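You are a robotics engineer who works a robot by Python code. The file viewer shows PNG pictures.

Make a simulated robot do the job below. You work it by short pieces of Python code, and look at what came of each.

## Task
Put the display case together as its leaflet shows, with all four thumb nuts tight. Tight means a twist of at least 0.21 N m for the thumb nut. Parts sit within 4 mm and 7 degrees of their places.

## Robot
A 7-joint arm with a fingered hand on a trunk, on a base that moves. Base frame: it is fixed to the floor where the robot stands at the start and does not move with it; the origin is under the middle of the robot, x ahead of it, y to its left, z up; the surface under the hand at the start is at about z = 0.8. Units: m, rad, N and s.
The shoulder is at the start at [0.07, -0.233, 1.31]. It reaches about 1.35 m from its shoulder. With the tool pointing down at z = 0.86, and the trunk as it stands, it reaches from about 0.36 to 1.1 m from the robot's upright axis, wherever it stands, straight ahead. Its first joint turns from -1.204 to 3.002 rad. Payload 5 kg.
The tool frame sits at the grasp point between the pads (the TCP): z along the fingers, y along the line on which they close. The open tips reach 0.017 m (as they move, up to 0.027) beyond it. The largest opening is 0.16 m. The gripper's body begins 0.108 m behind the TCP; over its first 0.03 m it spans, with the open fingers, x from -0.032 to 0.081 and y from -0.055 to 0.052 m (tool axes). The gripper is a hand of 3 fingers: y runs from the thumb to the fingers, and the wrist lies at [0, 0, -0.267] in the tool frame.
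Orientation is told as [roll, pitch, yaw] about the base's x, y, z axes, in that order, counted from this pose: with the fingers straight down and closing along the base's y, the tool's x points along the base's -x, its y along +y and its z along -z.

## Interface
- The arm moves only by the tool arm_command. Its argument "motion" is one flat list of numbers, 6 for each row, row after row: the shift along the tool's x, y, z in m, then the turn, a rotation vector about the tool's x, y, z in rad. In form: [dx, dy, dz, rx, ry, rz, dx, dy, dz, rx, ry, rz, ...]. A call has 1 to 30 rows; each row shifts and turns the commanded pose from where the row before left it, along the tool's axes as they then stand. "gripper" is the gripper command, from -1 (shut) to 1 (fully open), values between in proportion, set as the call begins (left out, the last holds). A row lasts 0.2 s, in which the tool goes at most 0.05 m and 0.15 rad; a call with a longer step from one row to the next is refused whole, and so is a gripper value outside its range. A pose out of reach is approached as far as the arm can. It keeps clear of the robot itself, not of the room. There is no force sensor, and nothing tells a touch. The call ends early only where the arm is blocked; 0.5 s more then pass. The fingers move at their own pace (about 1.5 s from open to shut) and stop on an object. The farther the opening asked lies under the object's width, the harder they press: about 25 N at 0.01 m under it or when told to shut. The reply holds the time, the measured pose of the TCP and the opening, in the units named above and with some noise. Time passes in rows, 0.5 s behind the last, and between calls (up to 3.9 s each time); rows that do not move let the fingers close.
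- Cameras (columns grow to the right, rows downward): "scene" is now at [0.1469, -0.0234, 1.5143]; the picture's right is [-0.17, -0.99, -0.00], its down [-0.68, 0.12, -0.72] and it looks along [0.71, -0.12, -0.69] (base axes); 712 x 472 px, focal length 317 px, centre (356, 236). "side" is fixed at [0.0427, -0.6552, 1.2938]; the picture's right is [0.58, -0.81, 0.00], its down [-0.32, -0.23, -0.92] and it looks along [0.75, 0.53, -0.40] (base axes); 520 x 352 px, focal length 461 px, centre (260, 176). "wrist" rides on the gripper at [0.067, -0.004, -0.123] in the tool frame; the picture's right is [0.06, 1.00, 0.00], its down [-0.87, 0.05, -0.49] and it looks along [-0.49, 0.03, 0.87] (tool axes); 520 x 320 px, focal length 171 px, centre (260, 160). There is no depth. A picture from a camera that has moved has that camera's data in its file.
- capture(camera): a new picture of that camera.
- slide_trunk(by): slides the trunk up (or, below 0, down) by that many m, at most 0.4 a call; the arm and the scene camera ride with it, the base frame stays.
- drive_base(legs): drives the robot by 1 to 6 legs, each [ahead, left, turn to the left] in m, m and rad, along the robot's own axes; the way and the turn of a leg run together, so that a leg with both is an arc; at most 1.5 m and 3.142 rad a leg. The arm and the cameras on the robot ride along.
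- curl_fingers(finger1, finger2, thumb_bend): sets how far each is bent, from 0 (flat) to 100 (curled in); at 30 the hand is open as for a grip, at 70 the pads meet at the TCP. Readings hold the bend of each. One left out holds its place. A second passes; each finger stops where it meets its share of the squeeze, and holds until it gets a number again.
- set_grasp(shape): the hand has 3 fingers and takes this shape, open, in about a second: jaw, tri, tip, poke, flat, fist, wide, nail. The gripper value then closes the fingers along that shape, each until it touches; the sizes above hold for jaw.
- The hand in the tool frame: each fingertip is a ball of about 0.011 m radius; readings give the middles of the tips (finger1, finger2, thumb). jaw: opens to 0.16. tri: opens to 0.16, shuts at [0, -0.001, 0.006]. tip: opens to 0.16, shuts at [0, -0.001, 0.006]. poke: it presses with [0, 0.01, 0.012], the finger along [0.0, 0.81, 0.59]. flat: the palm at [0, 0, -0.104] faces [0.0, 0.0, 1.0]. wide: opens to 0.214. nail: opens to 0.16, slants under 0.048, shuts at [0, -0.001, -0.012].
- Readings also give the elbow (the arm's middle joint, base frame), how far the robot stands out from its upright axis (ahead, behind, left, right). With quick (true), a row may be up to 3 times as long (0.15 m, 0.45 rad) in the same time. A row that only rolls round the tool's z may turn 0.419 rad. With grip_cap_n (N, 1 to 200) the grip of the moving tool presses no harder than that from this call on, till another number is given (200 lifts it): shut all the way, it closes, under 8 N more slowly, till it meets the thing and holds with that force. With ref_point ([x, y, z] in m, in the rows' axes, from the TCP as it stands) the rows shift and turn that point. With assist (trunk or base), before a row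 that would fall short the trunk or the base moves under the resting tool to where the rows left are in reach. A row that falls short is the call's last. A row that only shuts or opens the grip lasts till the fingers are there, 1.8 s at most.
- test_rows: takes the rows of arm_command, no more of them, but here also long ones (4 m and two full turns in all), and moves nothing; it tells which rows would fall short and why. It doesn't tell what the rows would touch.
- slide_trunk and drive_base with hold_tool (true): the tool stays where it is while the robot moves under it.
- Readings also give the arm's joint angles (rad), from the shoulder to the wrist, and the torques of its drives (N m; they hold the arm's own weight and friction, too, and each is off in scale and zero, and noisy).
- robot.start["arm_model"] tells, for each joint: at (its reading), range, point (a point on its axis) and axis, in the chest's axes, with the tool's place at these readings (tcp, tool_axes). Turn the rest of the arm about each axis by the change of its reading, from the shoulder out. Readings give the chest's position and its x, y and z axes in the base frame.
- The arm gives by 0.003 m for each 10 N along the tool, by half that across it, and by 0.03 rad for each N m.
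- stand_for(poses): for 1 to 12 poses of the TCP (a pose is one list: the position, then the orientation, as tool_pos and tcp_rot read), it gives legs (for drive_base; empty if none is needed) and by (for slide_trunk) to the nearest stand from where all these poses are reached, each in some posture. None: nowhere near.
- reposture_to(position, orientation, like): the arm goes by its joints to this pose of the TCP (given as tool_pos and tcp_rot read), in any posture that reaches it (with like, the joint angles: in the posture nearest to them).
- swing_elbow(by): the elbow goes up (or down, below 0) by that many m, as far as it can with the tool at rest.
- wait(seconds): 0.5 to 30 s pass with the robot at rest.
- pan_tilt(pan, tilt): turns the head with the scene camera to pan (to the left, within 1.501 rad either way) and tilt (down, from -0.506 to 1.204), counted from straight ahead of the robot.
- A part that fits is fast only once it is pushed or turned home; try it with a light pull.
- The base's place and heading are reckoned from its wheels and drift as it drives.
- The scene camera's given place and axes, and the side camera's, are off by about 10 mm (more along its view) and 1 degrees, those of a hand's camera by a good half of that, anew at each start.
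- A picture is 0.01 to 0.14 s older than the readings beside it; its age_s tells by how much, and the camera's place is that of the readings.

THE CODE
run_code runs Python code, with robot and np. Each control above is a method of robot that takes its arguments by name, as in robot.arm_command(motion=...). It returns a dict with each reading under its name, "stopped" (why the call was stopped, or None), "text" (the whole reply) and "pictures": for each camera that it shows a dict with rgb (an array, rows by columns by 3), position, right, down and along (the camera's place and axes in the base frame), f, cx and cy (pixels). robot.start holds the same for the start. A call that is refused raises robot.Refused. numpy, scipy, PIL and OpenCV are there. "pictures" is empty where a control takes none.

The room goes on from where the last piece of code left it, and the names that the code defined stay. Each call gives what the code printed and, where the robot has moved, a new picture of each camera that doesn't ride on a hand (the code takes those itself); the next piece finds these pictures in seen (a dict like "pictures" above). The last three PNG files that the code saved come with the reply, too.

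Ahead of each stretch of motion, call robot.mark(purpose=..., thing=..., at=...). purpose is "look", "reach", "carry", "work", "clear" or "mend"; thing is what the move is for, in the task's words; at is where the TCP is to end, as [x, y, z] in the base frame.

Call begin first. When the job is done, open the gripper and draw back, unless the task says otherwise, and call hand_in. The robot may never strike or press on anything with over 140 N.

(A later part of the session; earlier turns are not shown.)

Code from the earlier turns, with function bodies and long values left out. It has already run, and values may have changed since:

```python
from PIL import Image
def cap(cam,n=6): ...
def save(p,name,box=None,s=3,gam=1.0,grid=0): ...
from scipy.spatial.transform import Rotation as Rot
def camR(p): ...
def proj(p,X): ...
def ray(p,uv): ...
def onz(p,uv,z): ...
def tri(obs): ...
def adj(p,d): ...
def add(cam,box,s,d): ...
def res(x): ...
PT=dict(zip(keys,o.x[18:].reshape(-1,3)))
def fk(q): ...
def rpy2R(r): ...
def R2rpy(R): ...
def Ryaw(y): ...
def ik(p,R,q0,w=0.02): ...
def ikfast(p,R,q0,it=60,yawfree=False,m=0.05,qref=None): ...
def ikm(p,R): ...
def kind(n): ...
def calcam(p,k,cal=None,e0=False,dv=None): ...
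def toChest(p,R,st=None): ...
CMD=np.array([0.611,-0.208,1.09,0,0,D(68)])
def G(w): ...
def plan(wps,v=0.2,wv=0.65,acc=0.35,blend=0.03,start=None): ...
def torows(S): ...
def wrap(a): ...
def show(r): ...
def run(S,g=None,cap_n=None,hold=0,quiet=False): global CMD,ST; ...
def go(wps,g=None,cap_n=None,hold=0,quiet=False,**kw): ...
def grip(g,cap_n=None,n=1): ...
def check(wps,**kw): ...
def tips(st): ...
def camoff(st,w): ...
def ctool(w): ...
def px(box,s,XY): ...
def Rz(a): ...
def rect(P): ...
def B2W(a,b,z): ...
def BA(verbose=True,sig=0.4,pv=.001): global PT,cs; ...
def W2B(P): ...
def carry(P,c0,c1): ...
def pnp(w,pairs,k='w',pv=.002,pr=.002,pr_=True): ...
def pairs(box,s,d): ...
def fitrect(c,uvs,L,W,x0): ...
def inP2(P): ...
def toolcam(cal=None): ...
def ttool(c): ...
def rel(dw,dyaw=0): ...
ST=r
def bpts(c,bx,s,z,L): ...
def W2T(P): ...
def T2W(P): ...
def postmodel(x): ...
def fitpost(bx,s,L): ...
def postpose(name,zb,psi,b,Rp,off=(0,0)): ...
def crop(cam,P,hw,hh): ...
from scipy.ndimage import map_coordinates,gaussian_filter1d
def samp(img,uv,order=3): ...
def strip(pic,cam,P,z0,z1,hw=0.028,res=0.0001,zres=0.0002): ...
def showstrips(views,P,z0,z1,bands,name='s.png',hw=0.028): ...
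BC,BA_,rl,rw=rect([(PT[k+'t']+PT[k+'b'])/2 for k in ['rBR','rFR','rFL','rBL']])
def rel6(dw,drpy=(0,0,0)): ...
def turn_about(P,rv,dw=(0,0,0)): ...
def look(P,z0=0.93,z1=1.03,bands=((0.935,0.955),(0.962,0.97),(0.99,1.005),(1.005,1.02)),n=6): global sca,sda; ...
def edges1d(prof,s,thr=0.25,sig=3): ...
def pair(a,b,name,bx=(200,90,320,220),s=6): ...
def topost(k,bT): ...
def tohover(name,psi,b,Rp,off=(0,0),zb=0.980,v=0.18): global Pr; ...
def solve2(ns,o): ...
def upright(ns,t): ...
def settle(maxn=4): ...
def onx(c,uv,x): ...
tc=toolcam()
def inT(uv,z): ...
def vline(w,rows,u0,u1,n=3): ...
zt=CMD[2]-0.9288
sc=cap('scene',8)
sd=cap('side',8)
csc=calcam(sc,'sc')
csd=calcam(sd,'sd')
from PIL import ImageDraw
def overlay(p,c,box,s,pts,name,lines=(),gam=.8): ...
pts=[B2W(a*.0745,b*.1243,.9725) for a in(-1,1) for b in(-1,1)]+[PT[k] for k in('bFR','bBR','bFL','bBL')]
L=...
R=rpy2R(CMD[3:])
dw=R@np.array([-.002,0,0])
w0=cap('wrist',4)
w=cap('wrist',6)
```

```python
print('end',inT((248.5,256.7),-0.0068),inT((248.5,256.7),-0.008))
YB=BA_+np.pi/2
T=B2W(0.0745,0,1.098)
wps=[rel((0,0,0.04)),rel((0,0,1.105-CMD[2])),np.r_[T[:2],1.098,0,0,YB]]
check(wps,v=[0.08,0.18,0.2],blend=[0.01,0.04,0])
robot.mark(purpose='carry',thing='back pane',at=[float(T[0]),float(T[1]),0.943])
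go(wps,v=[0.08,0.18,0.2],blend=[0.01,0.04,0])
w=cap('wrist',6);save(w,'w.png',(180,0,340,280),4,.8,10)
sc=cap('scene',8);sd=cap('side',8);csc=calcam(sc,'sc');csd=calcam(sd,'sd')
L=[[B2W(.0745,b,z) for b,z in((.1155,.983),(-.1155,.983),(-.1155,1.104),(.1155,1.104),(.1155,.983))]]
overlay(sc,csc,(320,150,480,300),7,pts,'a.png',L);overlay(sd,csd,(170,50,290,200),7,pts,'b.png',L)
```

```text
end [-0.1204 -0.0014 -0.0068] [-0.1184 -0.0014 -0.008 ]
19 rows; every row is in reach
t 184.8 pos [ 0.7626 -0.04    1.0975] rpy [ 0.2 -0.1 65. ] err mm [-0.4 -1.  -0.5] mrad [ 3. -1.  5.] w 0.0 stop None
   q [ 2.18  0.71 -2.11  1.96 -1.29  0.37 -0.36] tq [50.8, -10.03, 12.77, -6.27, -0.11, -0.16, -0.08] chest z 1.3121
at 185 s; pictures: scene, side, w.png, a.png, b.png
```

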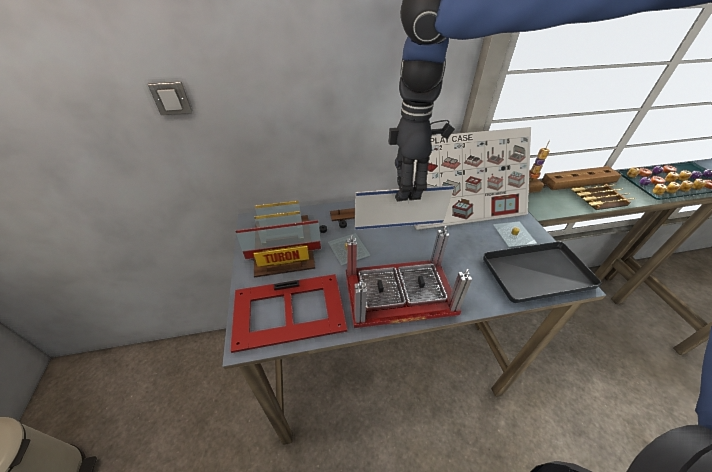

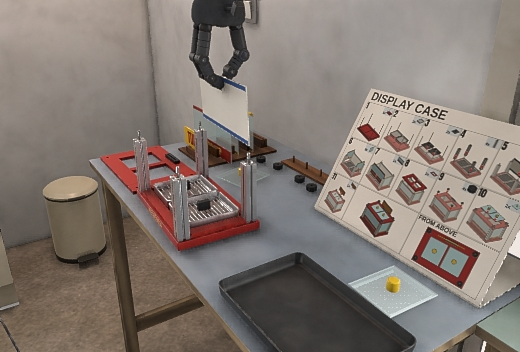

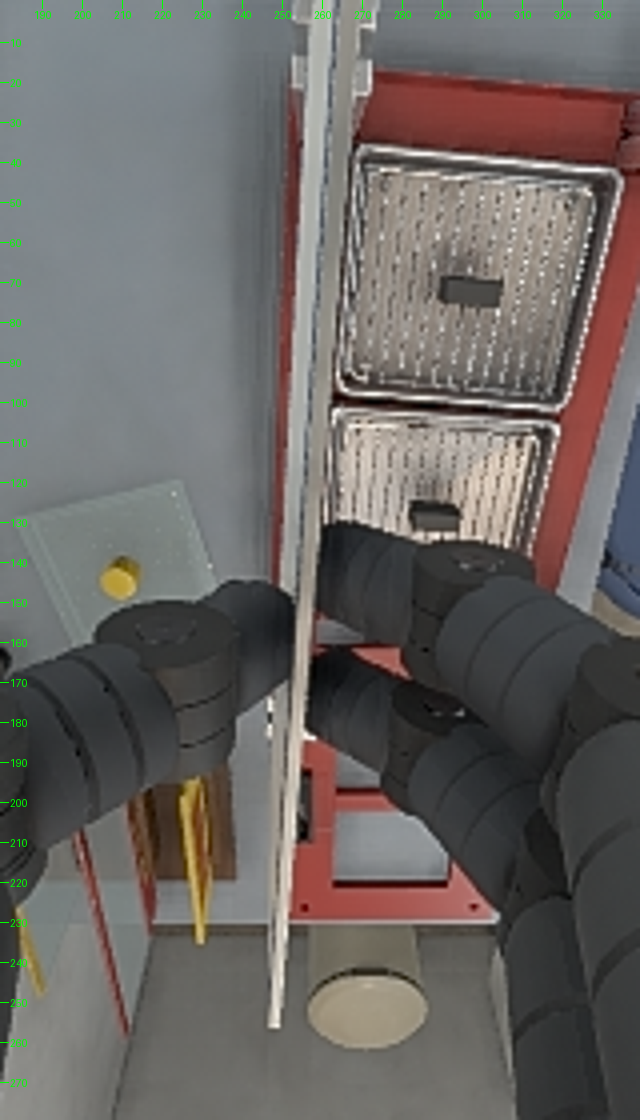

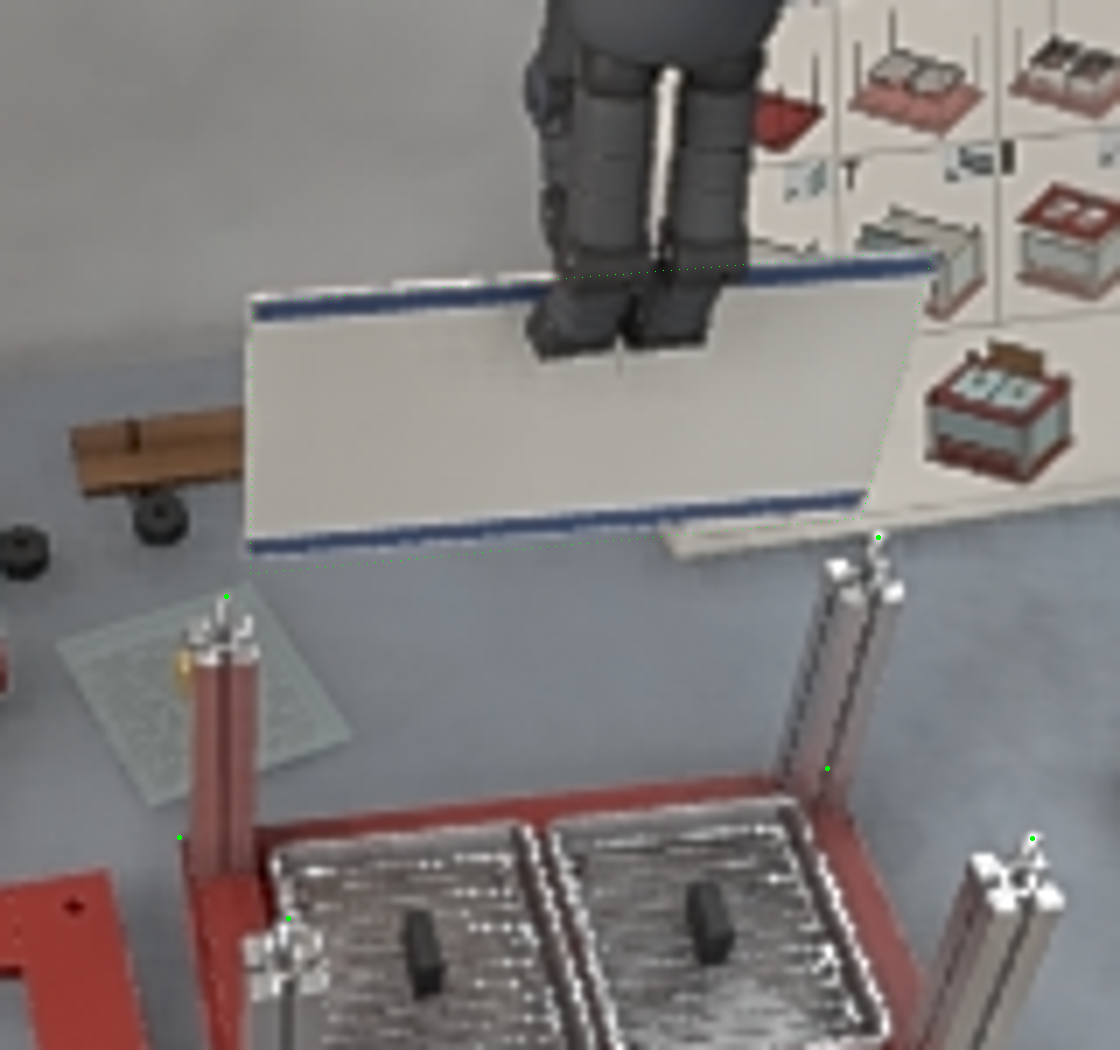

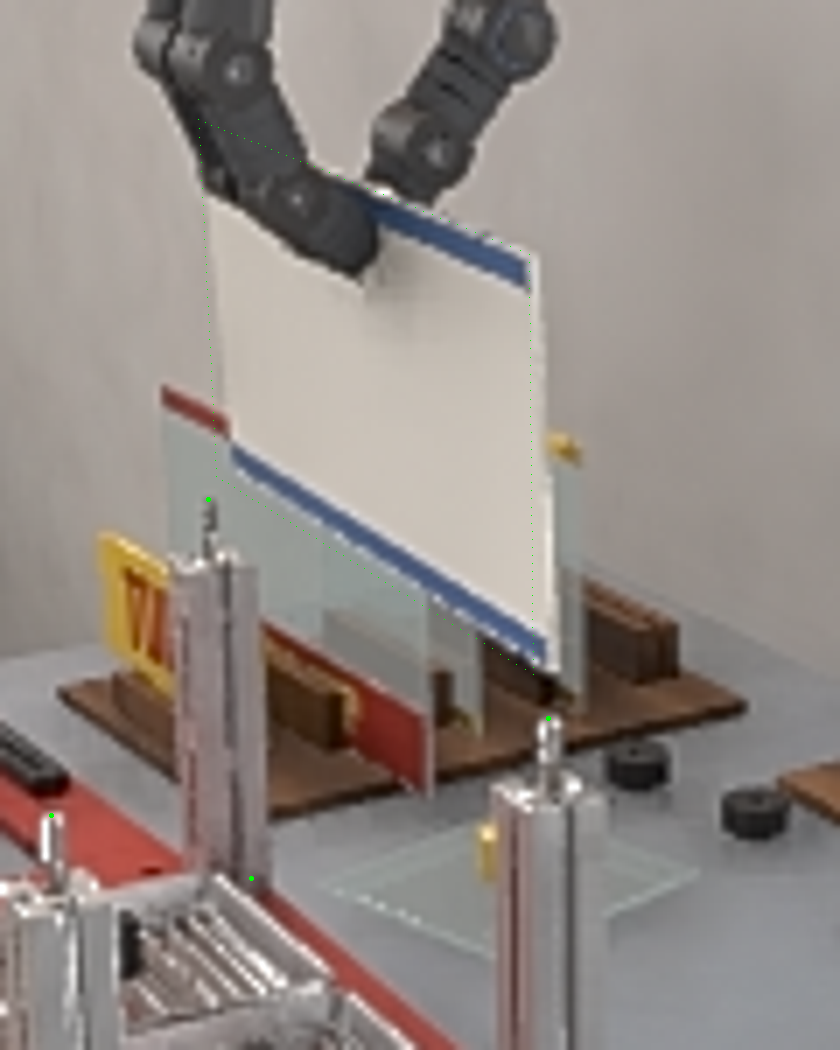

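```python
vline(w,[3,12,17,20,30,45,60,80,100,120,180,205,225,245,252],240,280)
save(w,'w.png',(235,0,295,60),14,.8,5);save(w,'w2.png',(225,150,285,265),9,.8,5)
```

```text
3.5 253.0(+6) 254.2(-4) 258.0(+5) 263.1(-7) 272.9(+5) 274.1(-7)
12.5 257.0(+8) 262.9(-9) 264.1(+6) 268.8(+3) 270.1(-7)
17.5 253.0(+10) 254.1(-5) 257.1(+6) 262.1(-6) 271.9(+8) 273.1(-14)
20.5 253.0(+9) 257.1(+6) 261.9(-8) 263.1(+5) 271.9(+9) 273.1(-15)
30.5 254.0(+4) 256.1(+9) 261.8(-6) 263.1(+4) 268.0(-4) 270.1(-4)
45.5 255.1(+10) 260.8(-6) 262.1(+4) 265.8(+4) 266.9(-10) 268.1(+11) 270.9(-7) 272.1(+8) 273.2(-4)
60.5 254.6(+7) 259.9(-7) 261.1(+5) 265.9(-9) 266.9(+12) 268.0(-11) 269.0(+11) 270.1(-10) 271.1(+6) 275.0(+4) 279.0(-4)
80.5 253.6(+6) 257.9(-7) 262.8(+5) 263.9(-13) 265.1(+11) 266.1(-6) 267.4(+6) 269.0(-6) 271.9(-4) 273.1(+4)
100.5 252.1(+6) 256.9(-8) 258.1(+5) 262.7(-7)
120.5 251.0(+6) 255.9(-5) 257.1(+4) 260.9(-3) 261.9(+3) 263.1(-5) 265.0(+7) 268.9(-5) 270.1(+6) 271.4(-2) 272.7(-3) 274.1(+4) 276.8(-3) 278.0(+4)
180.5 253.0(+7) 256.1(-15)
205.5 249.8(-8) 251.0(+13) 252.9(+5) 254.1(-17)
225.5 250.0(+4) 252.6(-7)
245.5 248.0(+13) 249.9(+4) 251.0(-14)
252.5 248.1(+8) 250.0(-11) 257.0(+5)
at 185 s; pictures: w.png, w2.png
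```

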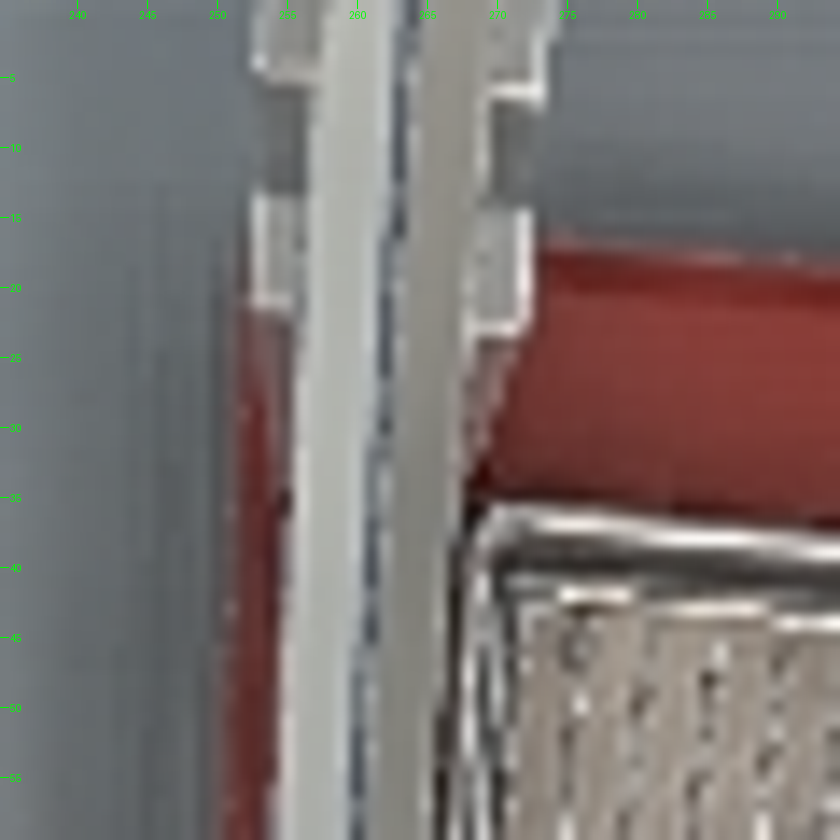

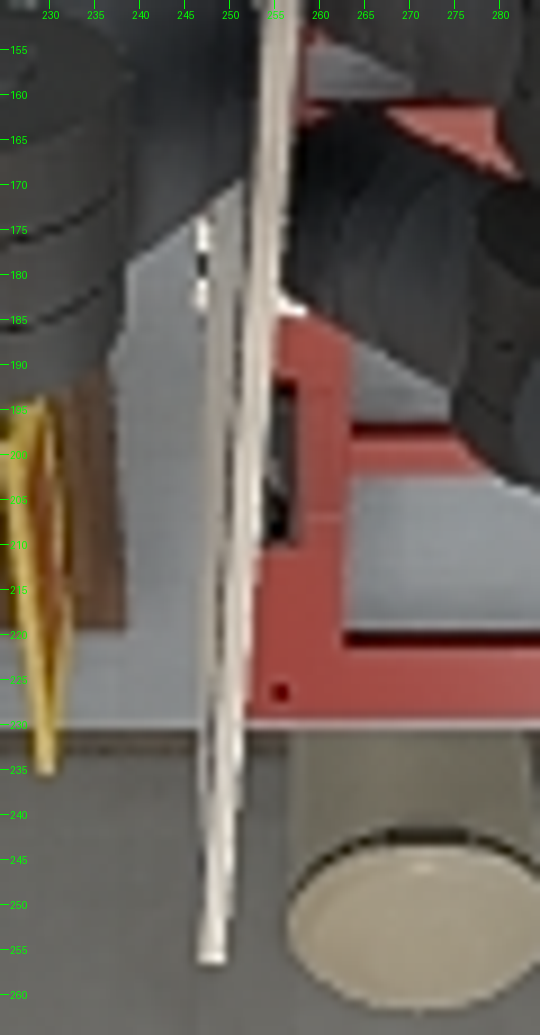

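```python
zt=-0.0075;zb=zt+0.121;zp=CMD[2]-0.9505
for v,a,b,c in((20.5,256.8,263.1,268.6),(45.5,255.0,262.0,266.9),(60.5,254.3,260.9,265.9),(100.5,252.1,258.1,262.7),(120.5,251.0,257.1,260.9)):
    print(v,'bot back',inT((a,v),zb)[:2].round(4),'top',inT((b,v),zt)[:2].round(4),inT((c,v),zt)[:2].round(4))
print('end',inT((248.2,256.8),zt))
print('BR post inner corners',inT((252.5,21.7),zp),inT((272.5,23.6),zp),'side slots',inT((252.8,9.4),zp),inT((273,10.6),zp))
print('BL post',inT((246.2,178.7),zp),inT((246.2,184.3),zp),inT((258.6,184.7),zp))
wc=calcam(w,'w');p,R=ttool(wc);print(p,np.degrees(R2rpy(R)))
print('posts in tool',R.T@(B2W(.0745,-.1243,.9505)-p),R.T@(B2W(.0745,.1243,.9505)-p))
def pedge(pic,cam,A,B,hw=3.0,t0=.1,t1=.9):
    """edges across the image of segment A-B, in px; + is to the right of the direction A->B (image coords)"""
    a=proj(cam,A);b=proj(cam,B);d=(b-a)/np.linalg.norm(b-a);n=np.array([-d[1],d[0]])
    s=np.arange(-hw,hw,.05);t=np.linspace(t0,t1,60)
    uv=a+(b-a)*t[:,None,None]+s[None,:,None]*n
    return n.round(2),edges1d(samp(pic['rgb'],uv).mean(0),s/1e3,.3,5)
def panepts(x,Lh=.1155,H=.121,t=0.0):
    # x: top-centre a,b,z (case frame), yaw, tilt about length axis, tilt in plane
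    Rm=Rz(BA_)@Rz(x[3])@Rot.from_rotvec([x[5],x[4],0]).as_matrix();c=B2W(*x[:3])
    return [c+Rm@np.array([t,b,z]) for b,z in((Lh,0),(-Lh,0),(-Lh,-H),(Lh,-H))]
x=np.array([.0745,.0015,1.1055,0,-.05,0]);P=panepts(x,t=-.0015);P2=panepts(x,t=.0015)
print('sc left',pedge(sc,csc,P[0],P[3]),'sc right',pedge(sc,csc,P[1],P[2]),'sc bottom L',pedge(sc,csc,P[3],P[2],3,.03,.3),'R',pedge(sc,csc,P[3],P[2],3,.7,.97),sep='\n')
print('sd right back',pedge(sd,csd,P2[1],P2[2],3,.05,.4),pedge(sd,csd,P2[1],P2[2],3,.6,.95),'sd left',pedge(sd,csd,P[0],P[3],3,.3,.7),'sd bottom',pedge(sd,csd,P[3],P[2],3,.03,.3),pedge(sd,csd,P[3],P[2],3,.7,.97),sep='\n')
```

```text
20.5 bot back [ 0.1079 -0.0058] top [ 0.0886 -0.0001] [0.0888 0.0027]
45.5 bot back [ 0.0856 -0.0066] top [0.0779 0.    ] [0.0781 0.0027]
60.5 bot back [ 0.0708 -0.0067] top [ 0.0708 -0.0001] [0.071  0.0027]
100.5 bot back [ 0.0255 -0.0075] top [ 0.049  -0.0004] [0.0492 0.0025]
120.5 bot back [-0.0013 -0.0079] top [ 0.0362 -0.0003] [0.0363 0.0022]
end [-0.1194 -0.0017 -0.0075]
BR post inner corners [ 0.1119 -0.0117  0.1475] [0.1117 0.013  0.1475] side slots [ 0.1235 -0.0118  0.1475] [0.124  0.0124 0.1475]
BL post [-0.126  -0.0139  0.1475] [-0.1395 -0.0136  0.1475] [-0.139   0.0107  0.1475]
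[ 0.7635 -0.0399  1.0967] [ 0.1684 -0.2709 64.9379]
posts in tool [0.1244 0.001  0.1456] [-0.1242 -0.0002  0.1468]
sc left
(array([-1.  , -0.02]), '0.2(-6)')
sc right
(array([-0.96, -0.29]), '-1.8(+0) -0.6(-0) 1.1(-0) 2.5(-0)')
sc bottom L
(array([0.09, 1.  ]), '-2.6(-6) -0.9(+5)')
R
(array([0.09, 1.  ]), '-2.3(-8) -0.2(+7)')
sd right back
(array([-1.  ,  0.05]), '-0.9(+4) 0.5(-2)')
(array([-1.  ,  0.05]), '-0.9(+7)')
sd left
(array([-1. ,  0.1]), '-0.9(-2)')
sd bottom
(array([-0.53,  0.85]), '-1.0(+6) 0.3(-2)')
(array([-0.53,  0.85]), '-2.7(-3) -0.6(+5) 0.6(-7)')
at 185 s; pictures: none, as the robot has not moved
```

```python
def planeview(pic,cam,O,ex,ez,xr,zr,res=.0002):
    s=np.arange(xr[0],xr[1],res);z=np.arange(zr[1],zr[0],-res)
    X=O+s[None,:,None]*ex+z[:,None,None]*ez
    return samp(pic['rgb'],proj(cam,X)),s,z
def showplanes(V,name,step=.01):
    ims=[]
    for im,s,z in V:
        I=Image.fromarray(np.clip(255*(np.clip(im,0,255)/255)**.8,0,255).astype(np.uint8));d=ImageDraw.Draw(I);res=s[1]-s[0]
        for k in np.arange(np.ceil(s[0]/step)*step,s[-1],step):
            X=(k-s[0])/res;d.line([X,0,X,8],fill=(0,255,0));d.text((X-8,10),'%d'%round(k*1e3),fill=(0,255,0))
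        for k in np.arange(np.ceil(z[-1]/step)*step,z[0],step):
            Y=(z[0]-k)/res;d.line([0,Y,8,Y],fill=(0,255,0));d.text((10,Y-5),'%d'%round(k*1e3),fill=(0,255,0))
        ims.append(I)
    W=Image.new('RGB',(max(i.width for i in ims),sum(i.height+6 for i in ims)));y=0
    for i in ims: W.paste(i,(0,y));y+=i.height+6
    W.save(name)
eb=Rz(BA_)@np.array([0,1.,0]);ea=Rz(BA_)@np.array([1.,0,0]);ez=np.array([0,0,1.])
O=B2W(.0745-.0015+.0005,0,1.1045);up=ez-0.051*ea
V=planeview(sc,csc,O,-eb,up,(-.14,.14),(-.135,.012))
showplanes([V],'a.png')
im,s,z=V
for za,zb_ in((-.008,-.002),(-.05,-.02),(-.1,-.07),(-.118,-.114)):
    m=im[(z>za)&(z<zb_)].mean(0);print(za,edges1d(m[:250],s[:250]),'|',edges1d(m[-250:],s[-250:]))
for sa,sb in((-.11,-.08),(.08,.11)):
    m=im[:,(s>sa)&(s<sb)].mean(1);print(sa,edges1d(m[::-1],z[::-1]))
```

```text
-0.008 -118.8(+4) -115.4(-8) | 119.8(+3) 124.0(+3) 130.0(-5) 134.2(+8) 137.6(-5)
-0.05 -118.0(+10) -114.8(-3) | 119.6(-2) 126.0(-1) 131.4(+2) 138.8(-2)
-0.1 -137.4(+3) -117.2(+11) | 118.2(+2) 135.0(-5)
-0.118 -119.4(+2) -114.6(-4) -110.2(+1) -106.0(-2) -93.6(+3) | 117.0(+9)
-0.11 -116.8(-5) -109.8(+8) -7.8(-9) 0.2(+11) 4.4(-6)
0.08 -134.0(+4) -125.4(+3) -120.2(-9) -112.2(+9) -10.2(-9) -2.2(+10) 2.2(-6)
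at 185 s; pictures: a.png
```

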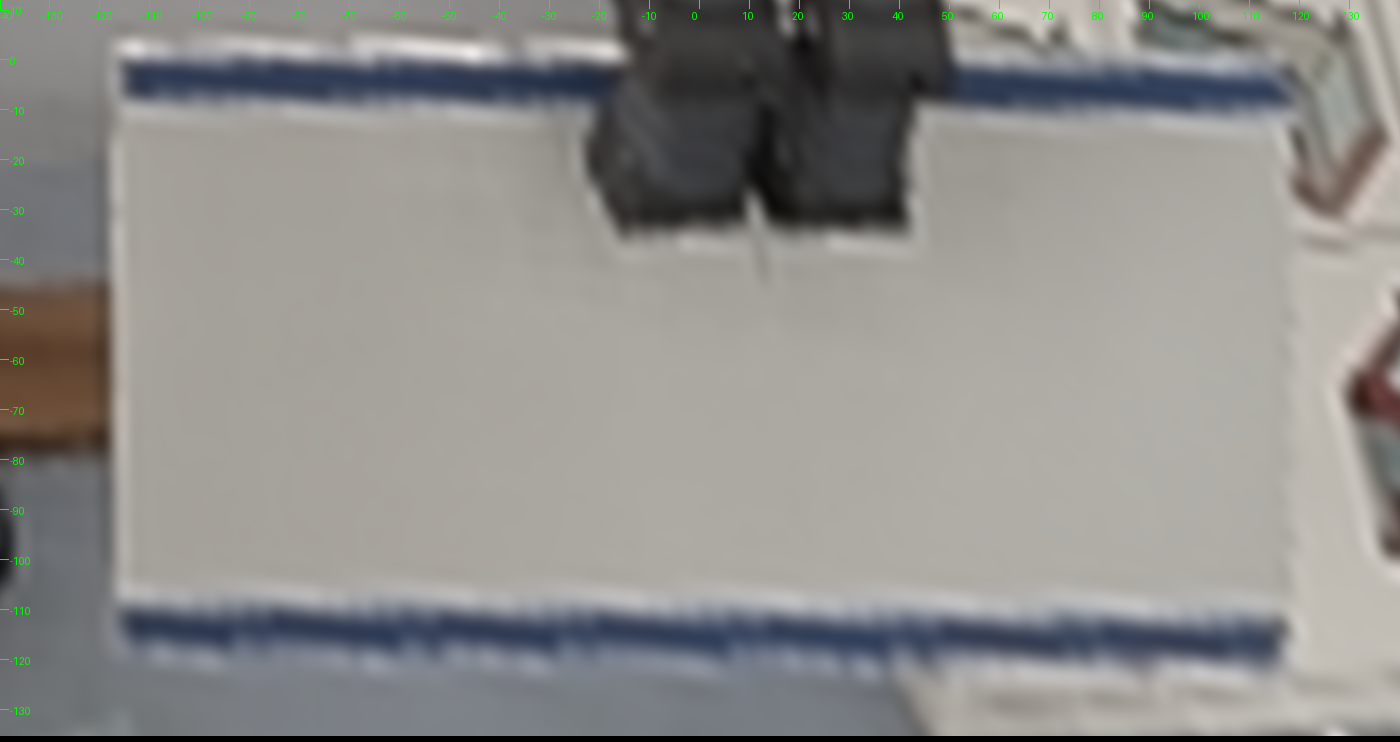

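```python
wc=pnp(w,[(B2W(.0745,-.1243,.9505)+Rz(BA_)@np.array([.012,.012,0]),(252.5,21.7)),(B2W(.0745,-.1243,.9505)+Rz(BA_)@np.array([-.012,.012,0]),(272.5,23.6)),
 (B2W(.0745+.012,.1243,.9505),(246.2,178.7)),(B2W(.0745+.012,.1363,.9505),(246.2,184.3)),(B2W(.0745-.012,.1363,.9505),(258.6,184.7))])
p,R=ttool(wc);print(p,np.degrees(R2rpy(R)))
def panemove(p,R,top,bot,yawT,target,ex_w):
    """top,bot: centre points in the tool frame; yawT: pane direction about tool z; target: where bot is to go; ex_w: world direction of tool x"""
    dz=np.array(bot)-np.array(top);dz/=np.linalg.norm(dz);dx=np.array([np.cos(yawT),np.sin(yawT),0]);dx-=dz*(dx@dz);dx/=np.linalg.norm(dx)
    Rp=R@np.c_[dx,np.cross(dz,dx),dz];zt_=np.array([0,0,-1.]);Rt=np.c_[ex_w,np.cross(zt_,ex_w),zt_]
    rv=Rot.from_matrix(Rt@Rp.T).as_rotvec();Pb=p+R@np.array(bot)
    print('bottom now',W2B(Pb),'rv',rv,'shift',target-Pb)
    return turn_about(CMD[:3]+(Pb-p),rv,target-Pb)
T=panemove(p,R,(-.001,.0001,-.008),(-.001,-.0064,.112),.0165,B2W(.0745,0,.956),-eb)
print(T,np.degrees(T[3:]))
T1=T.copy();T1[2]+=0.022
go([T1,T],v=[0.05,0.05],blend=0.004)
w=cap('wrist',6);save(w,'w.png',(235,0,295,60),10,.8,5);save(w,'w2.png',(225,150,285,265),7,.8,5)
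sc=cap('scene',8);sd=cap('side',8);csc=calcam(sc,'sc');csd=calcam(sd,'sd')
O=B2W(.0745,0,0)
V=planeview(sc,csc,O,-eb,ez,(-.15,.15),(.93,1.0));V2=planeview(sd,csd,B2W(0,-.117,0),ea,ez,(.04,.11),(.93,1.085))
showplanes([V,V2],'a.png')
```

```text
pnp shift mm [-0.9 -0.6 -1.2] mrad [ 0.4  1.  -1.4] rms 0.21
[ 0.7624 -0.0406  1.0955] [ 0.1734 -0.2495 65.037 ]
bottom now [ 0.0807 -0.0001  0.9835] rv [0.0174 0.0482 0.01  ] shift [-0.0055  0.0027 -0.0275]
[ 0.7629 -0.0383  1.0707  0.0511  0.0047  1.1387] [ 2.9254  0.2683 65.2435]
t 186.2 pos [ 0.7625 -0.0403  1.069 ] rpy [ 3.1  0.3 65.4] err mm [-0.4 -2.  -1.7] mrad [3. 0. 3.] w 0.0 stop None
   q [ 2.14  0.69 -2.13  1.94 -1.28  0.38 -0.38] tq [52.73, -8.21, 13.4, -4.94, -0.08, -0.14, -0.07] chest z 1.3132
at 186 s; pictures: scene, side, w.png, w2.png, a.png
```

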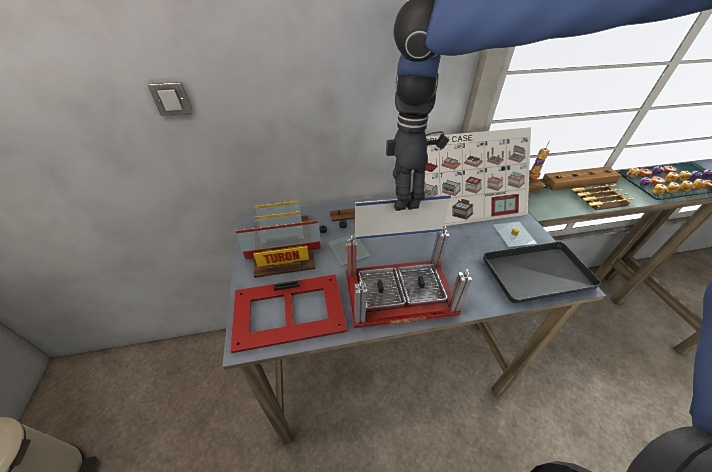

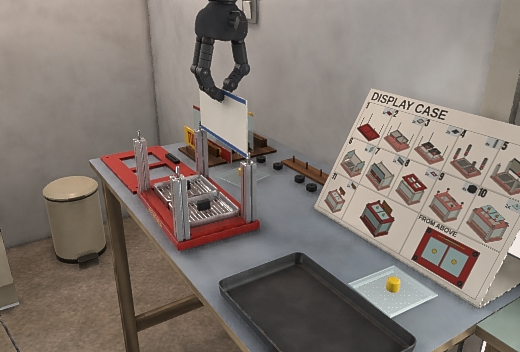

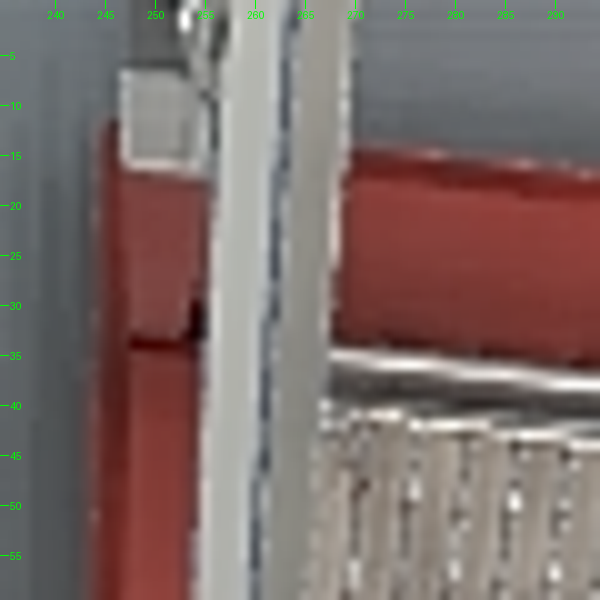

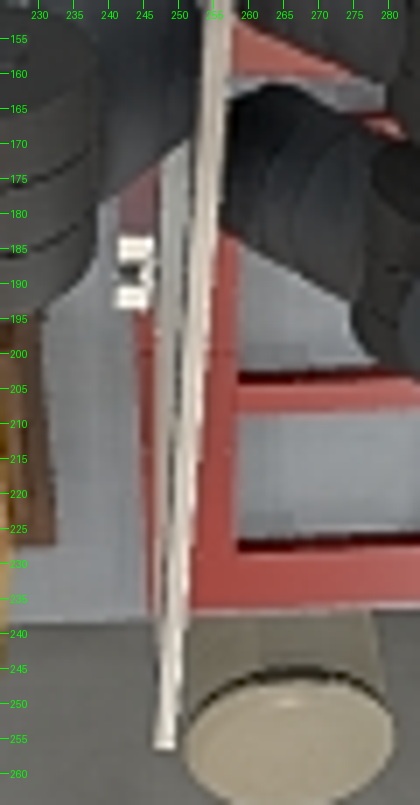

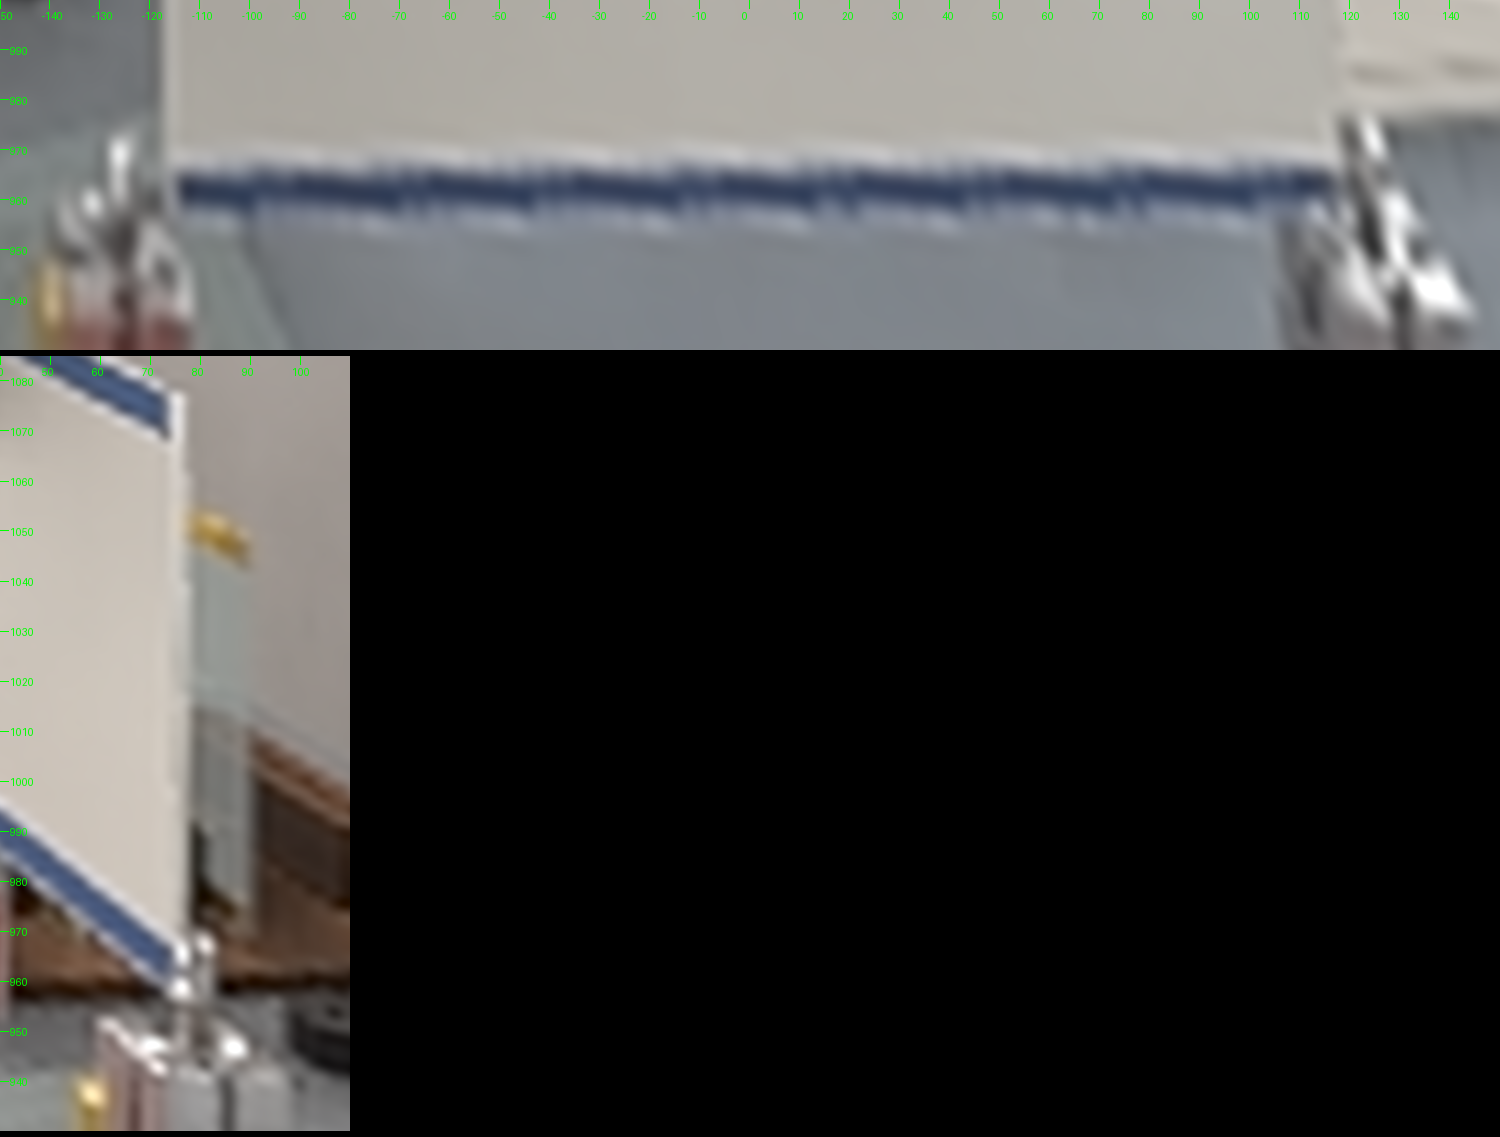

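```python
wc=pnp(w,[(B2W(.0865,-.1123,.9505),(246.4,16.3)),(B2W(.0865,-.1206,.9505),(246.6,6.3)),(B2W(.0865,.1123,.9505),(241.4,183.4)),(B2W(.0865,.1363,.9505),(240.8,193.6))])
p,R=ttool(wc);print(W2B(p),np.degrees(R2rpy(R)),'cmd',W2B(CMD[:3]))
print('pane bottom',W2B(p+R@np.array([-.0005,-.0064,.112])))
im,s,z=V
for za,zb_ in((.975,.995),(.959,.965),(.966,.972),(.93,.942)):
    m=im[(z>za)&(z<zb_)].mean(0);print(za,edges1d(m[:300],s[:300]),'|',edges1d(m[-300:],s[-300:]))
im,s,z=V2
for za,zb_ in((1.07,1.075),(1.02,1.04),(.98,1.0),(.961,.965),(.93,.938)):
    m=im[(z>za)&(z<zb_)].mean(0);print(za,edges1d(m,s))
V3=planeview(sd,csd,B2W(0,.117,0),ea,ez,(.04,.11),(.93,1.03));showplanes([V3],'a.png')
im,s,z=V3
for za,zb_ in((1.0,1.03),(.975,.99),(.96,.968),(.93,.938)):
    m=im[(z>za)&(z<zb_)].mean(0);print(za,edges1d(m,s))
print(W2B(csd['position']),W2B(csc['position']))
```

```text
pnp shift mm [-1.7 -0.7 -0.5] mrad [ 0.4  0.6 -0.5] rms 0.17
[ 0.074  -0.0007  1.0685] [ 3.1019  0.1821 65.4585] cmd [0.0741 0.0006 1.0707]
pane bottom [ 0.0743 -0.0006  0.9563]
0.975 -117.4(+8) | 116.0(-0) 121.8(+1) 125.4(-1) 138.6(-0)
0.959 -133.4(+5) -130.4(-6) -127.8(+7) -124.6(-9) -117.6(+5) -114.4(-8) | 116.8(+4) 120.0(-4) 124.2(+5) 126.6(+6) 131.2(-8)
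0.966 -128.0(+14) -124.4(-11) -117.4(+5) | 118.4(-9) 122.8(+9) 126.8(-10)
0.93 -144.0(-2) -141.2(+3) -138.2(-3) -135.2(+2) -127.4(-6) -122.4(+6) -114.6(+4) -111.2(-2) | 105.4(-4) 110.6(-3) 114.6(+4) 128.2(-9) 132.8(+10)
1.07 73.8(+19) 76.8(-12)
1.02 78.0(-6)
0.98 77.6(-14) 81.0(+5) 90.0(-7)
0.961 41.8(-9) 66.4(+8) 70.2(-6) 74.8(+10) 77.8(-10) 80.2(+4) 82.6(-9)
0.93 57.6(+3) 61.2(-5) 65.6(-6) 68.2(+8) 84.0(-10) 87.0(+9) 98.2(-3)
1.0 56.4(-3) 74.2(+7)
0.975 75.0(+6)
0.96 45.2(-2) 56.0(-2) 70.0(-5) 75.0(+7) 79.8(+4)
0.93 41.0(-5) 44.2(+5) 49.0(-5) 52.8(+5) 58.2(-1) 75.0(-5) 78.4(+5) 88.6(+5) 92.0(-2) 102.4(-3)
[-0.3327 -0.8853  1.2947] [-0.5047  0.2022  1.5353]
at 186 s; pictures: a.png
```

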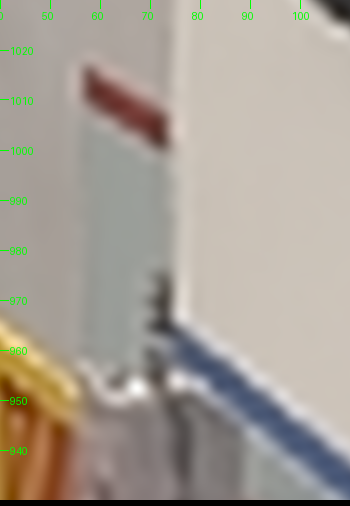

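```python
dw=eb*0.0015-ea*0.0003
go([rel(dw+[0,0,-.002]),rel(dw+[0,0,-.013])],v=0.02,blend=0.001)
w1=cap('wrist',6);pair(w,w1,'w.png',(225,0,285,265),4)
sc=cap('scene',6);csc=calcam(sc,'sc');V=planeview(sc,csc,O,-eb,ez,(-.15,.15),(.92,1.08));showplanes([V],'a.png')
```

```text
t 187.4 pos [ 0.763  -0.0356  1.0566] rpy [ 3.1  0.3 65.4] err mm [-0.2  1.2 -1.1] mrad [3. 0. 3.] w 0.0 stop None
   q [ 2.13  0.69 -2.13  1.94 -1.27  0.37 -0.37] tq [52.68, -8.44, 13.4, -5.72, -0.17, 0.09, -0.11] chest z 1.3131
at 187 s; pictures: scene, side, w.png, a.png
```

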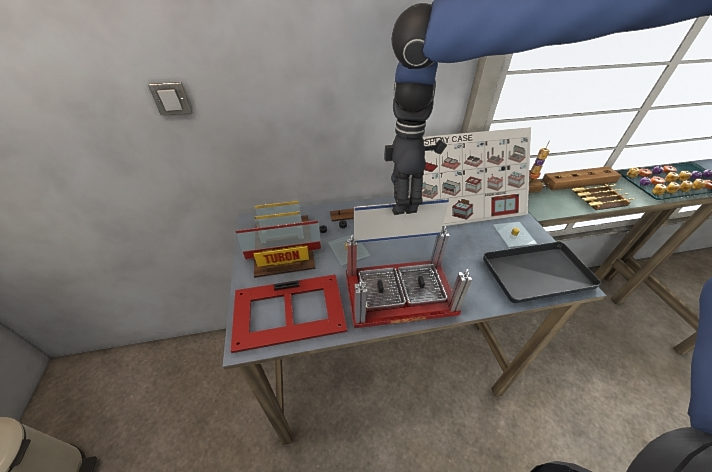

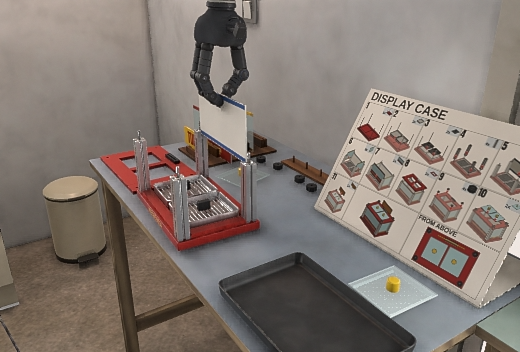

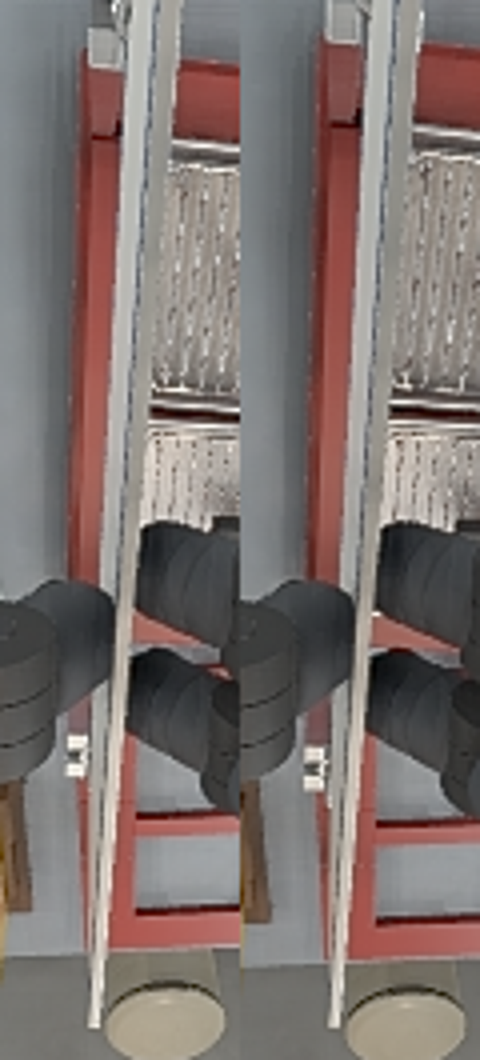

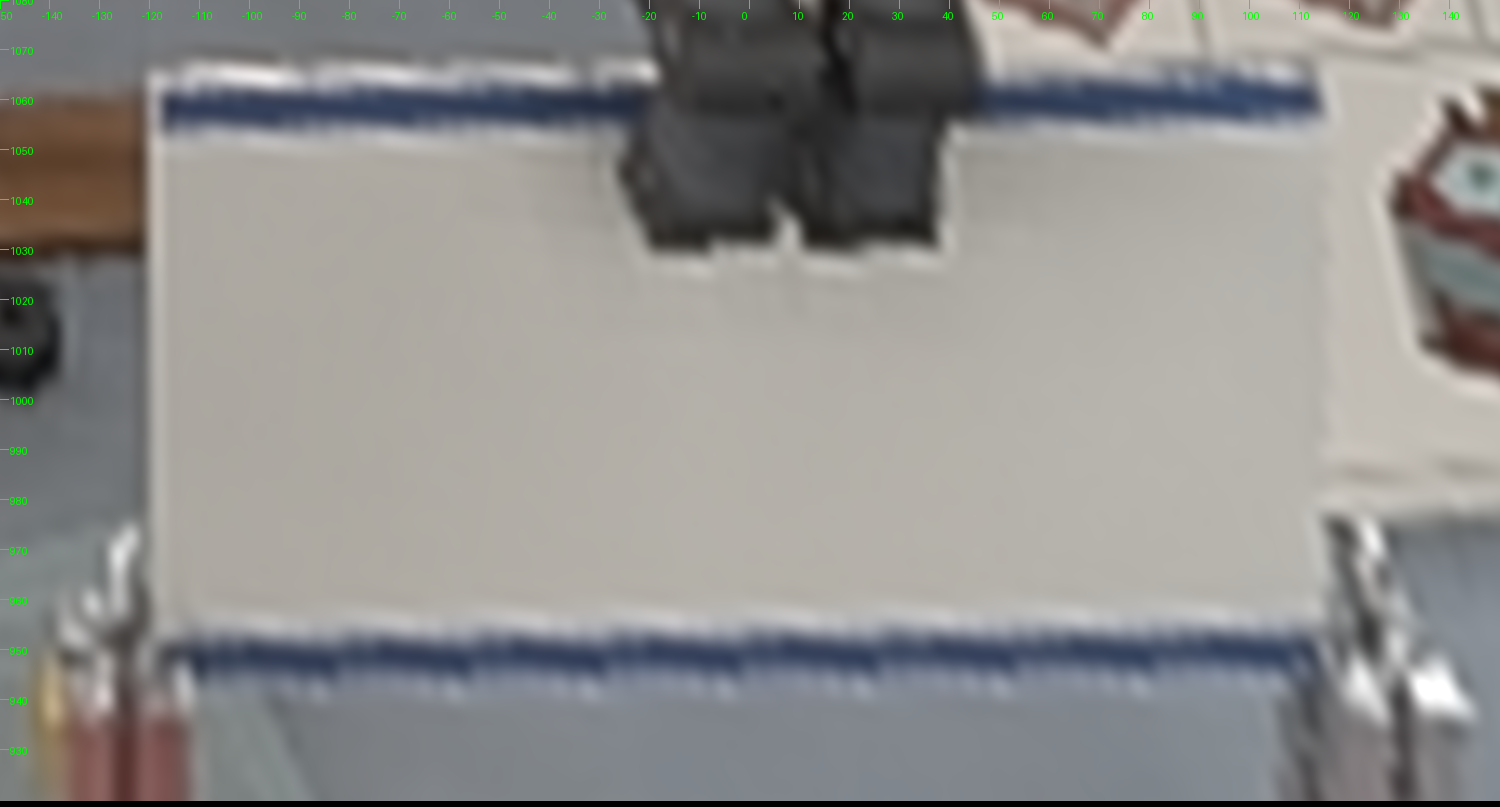

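```python
dw=-eb*0.0006
go([rel(dw+[0,0,-.10]),rel(dw+[0,0,0.9432-CMD[2]])],v=[0.07,0.02],blend=0.002)
w2=cap('wrist',6);pair(w1,w2,'w.png',(225,0,285,265),4)
sc=cap('scene',6);csc=calcam(sc,'sc');V=planeview(sc,csc,O,-eb,ez,(-.15,.15),(.81,.98));showplanes([V],'a.png')
```

```text
t 190.0 pos [ 0.7645 -0.0384  0.9425] rpy [ 3.1  0.3 65.4] err mm [ 1.5 -1.  -0.7] mrad [3. 0. 3.] w 0.0 stop None
   q [ 1.98  0.68 -2.18  1.93 -1.17  0.22 -0.36] tq [55.55, -6.07, 12.6, -3.54, -0.06, -0.14, -0.16] chest z 1.3122
at 190 s; pictures: scene, side, w.png, a.png
```

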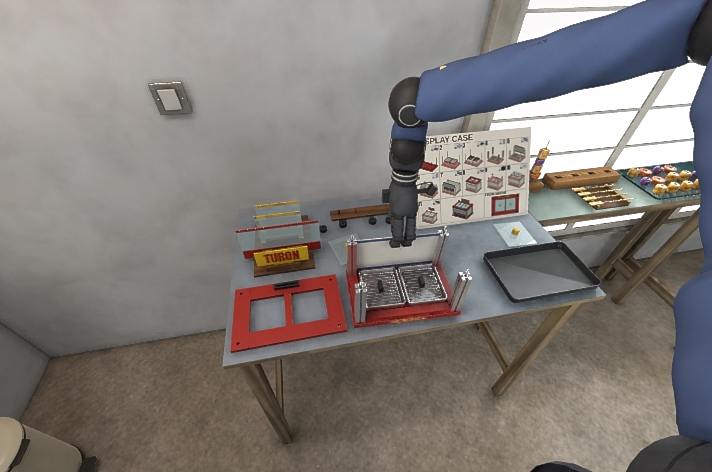

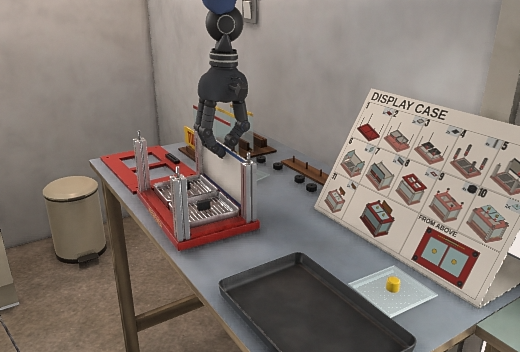

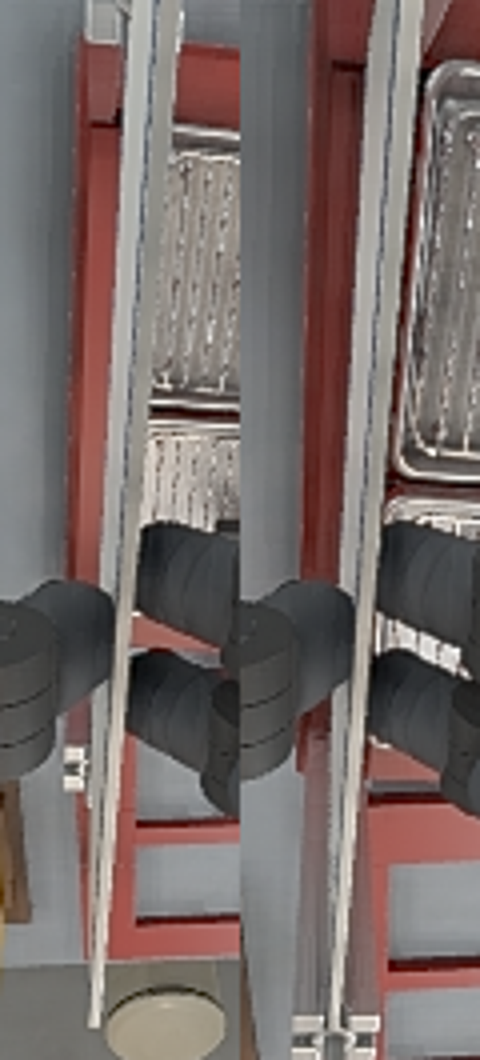

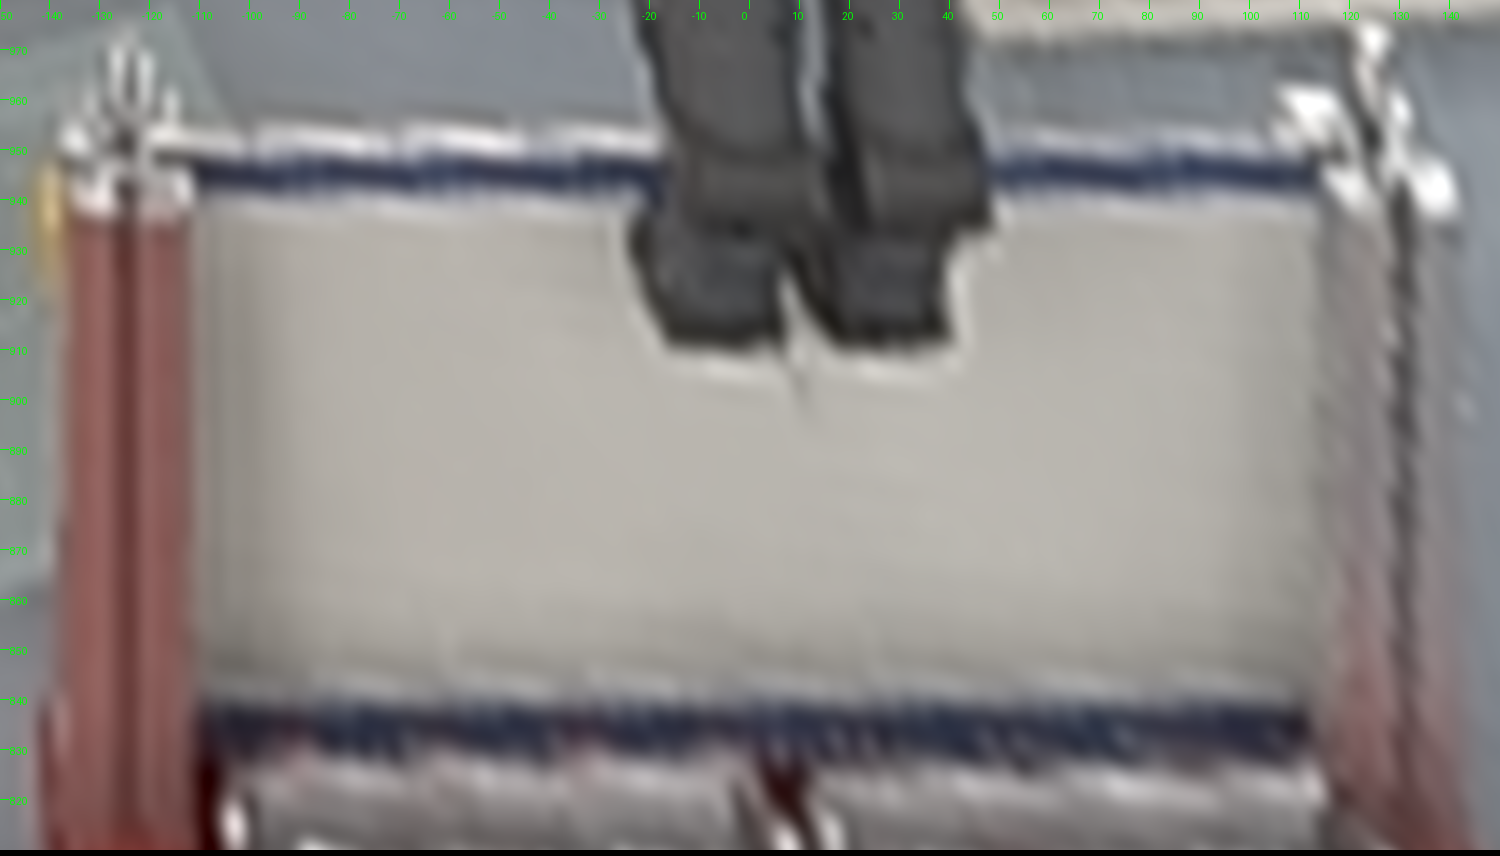

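```python
go([rel((0,0,-.002))],v=0.02)
w3=cap('wrist',6);pair(w2,w3,'w.png',(225,200,285,280),8)
```

```text
t 190.7 pos [ 0.764  -0.0363  0.9419] rpy [ 3.1  0.3 65.4] err mm [1.  1.1 0.7] mrad [3. 0. 3.] w 0.0 stop None
   q [ 1.98  0.68 -2.18  1.93 -1.17  0.22 -0.36] tq [55.03, -6.1, 13.65, -4.33, -0.06, -0.16, -0.05] chest z 1.3122
at 191 s; pictures: scene, side, w.png
```

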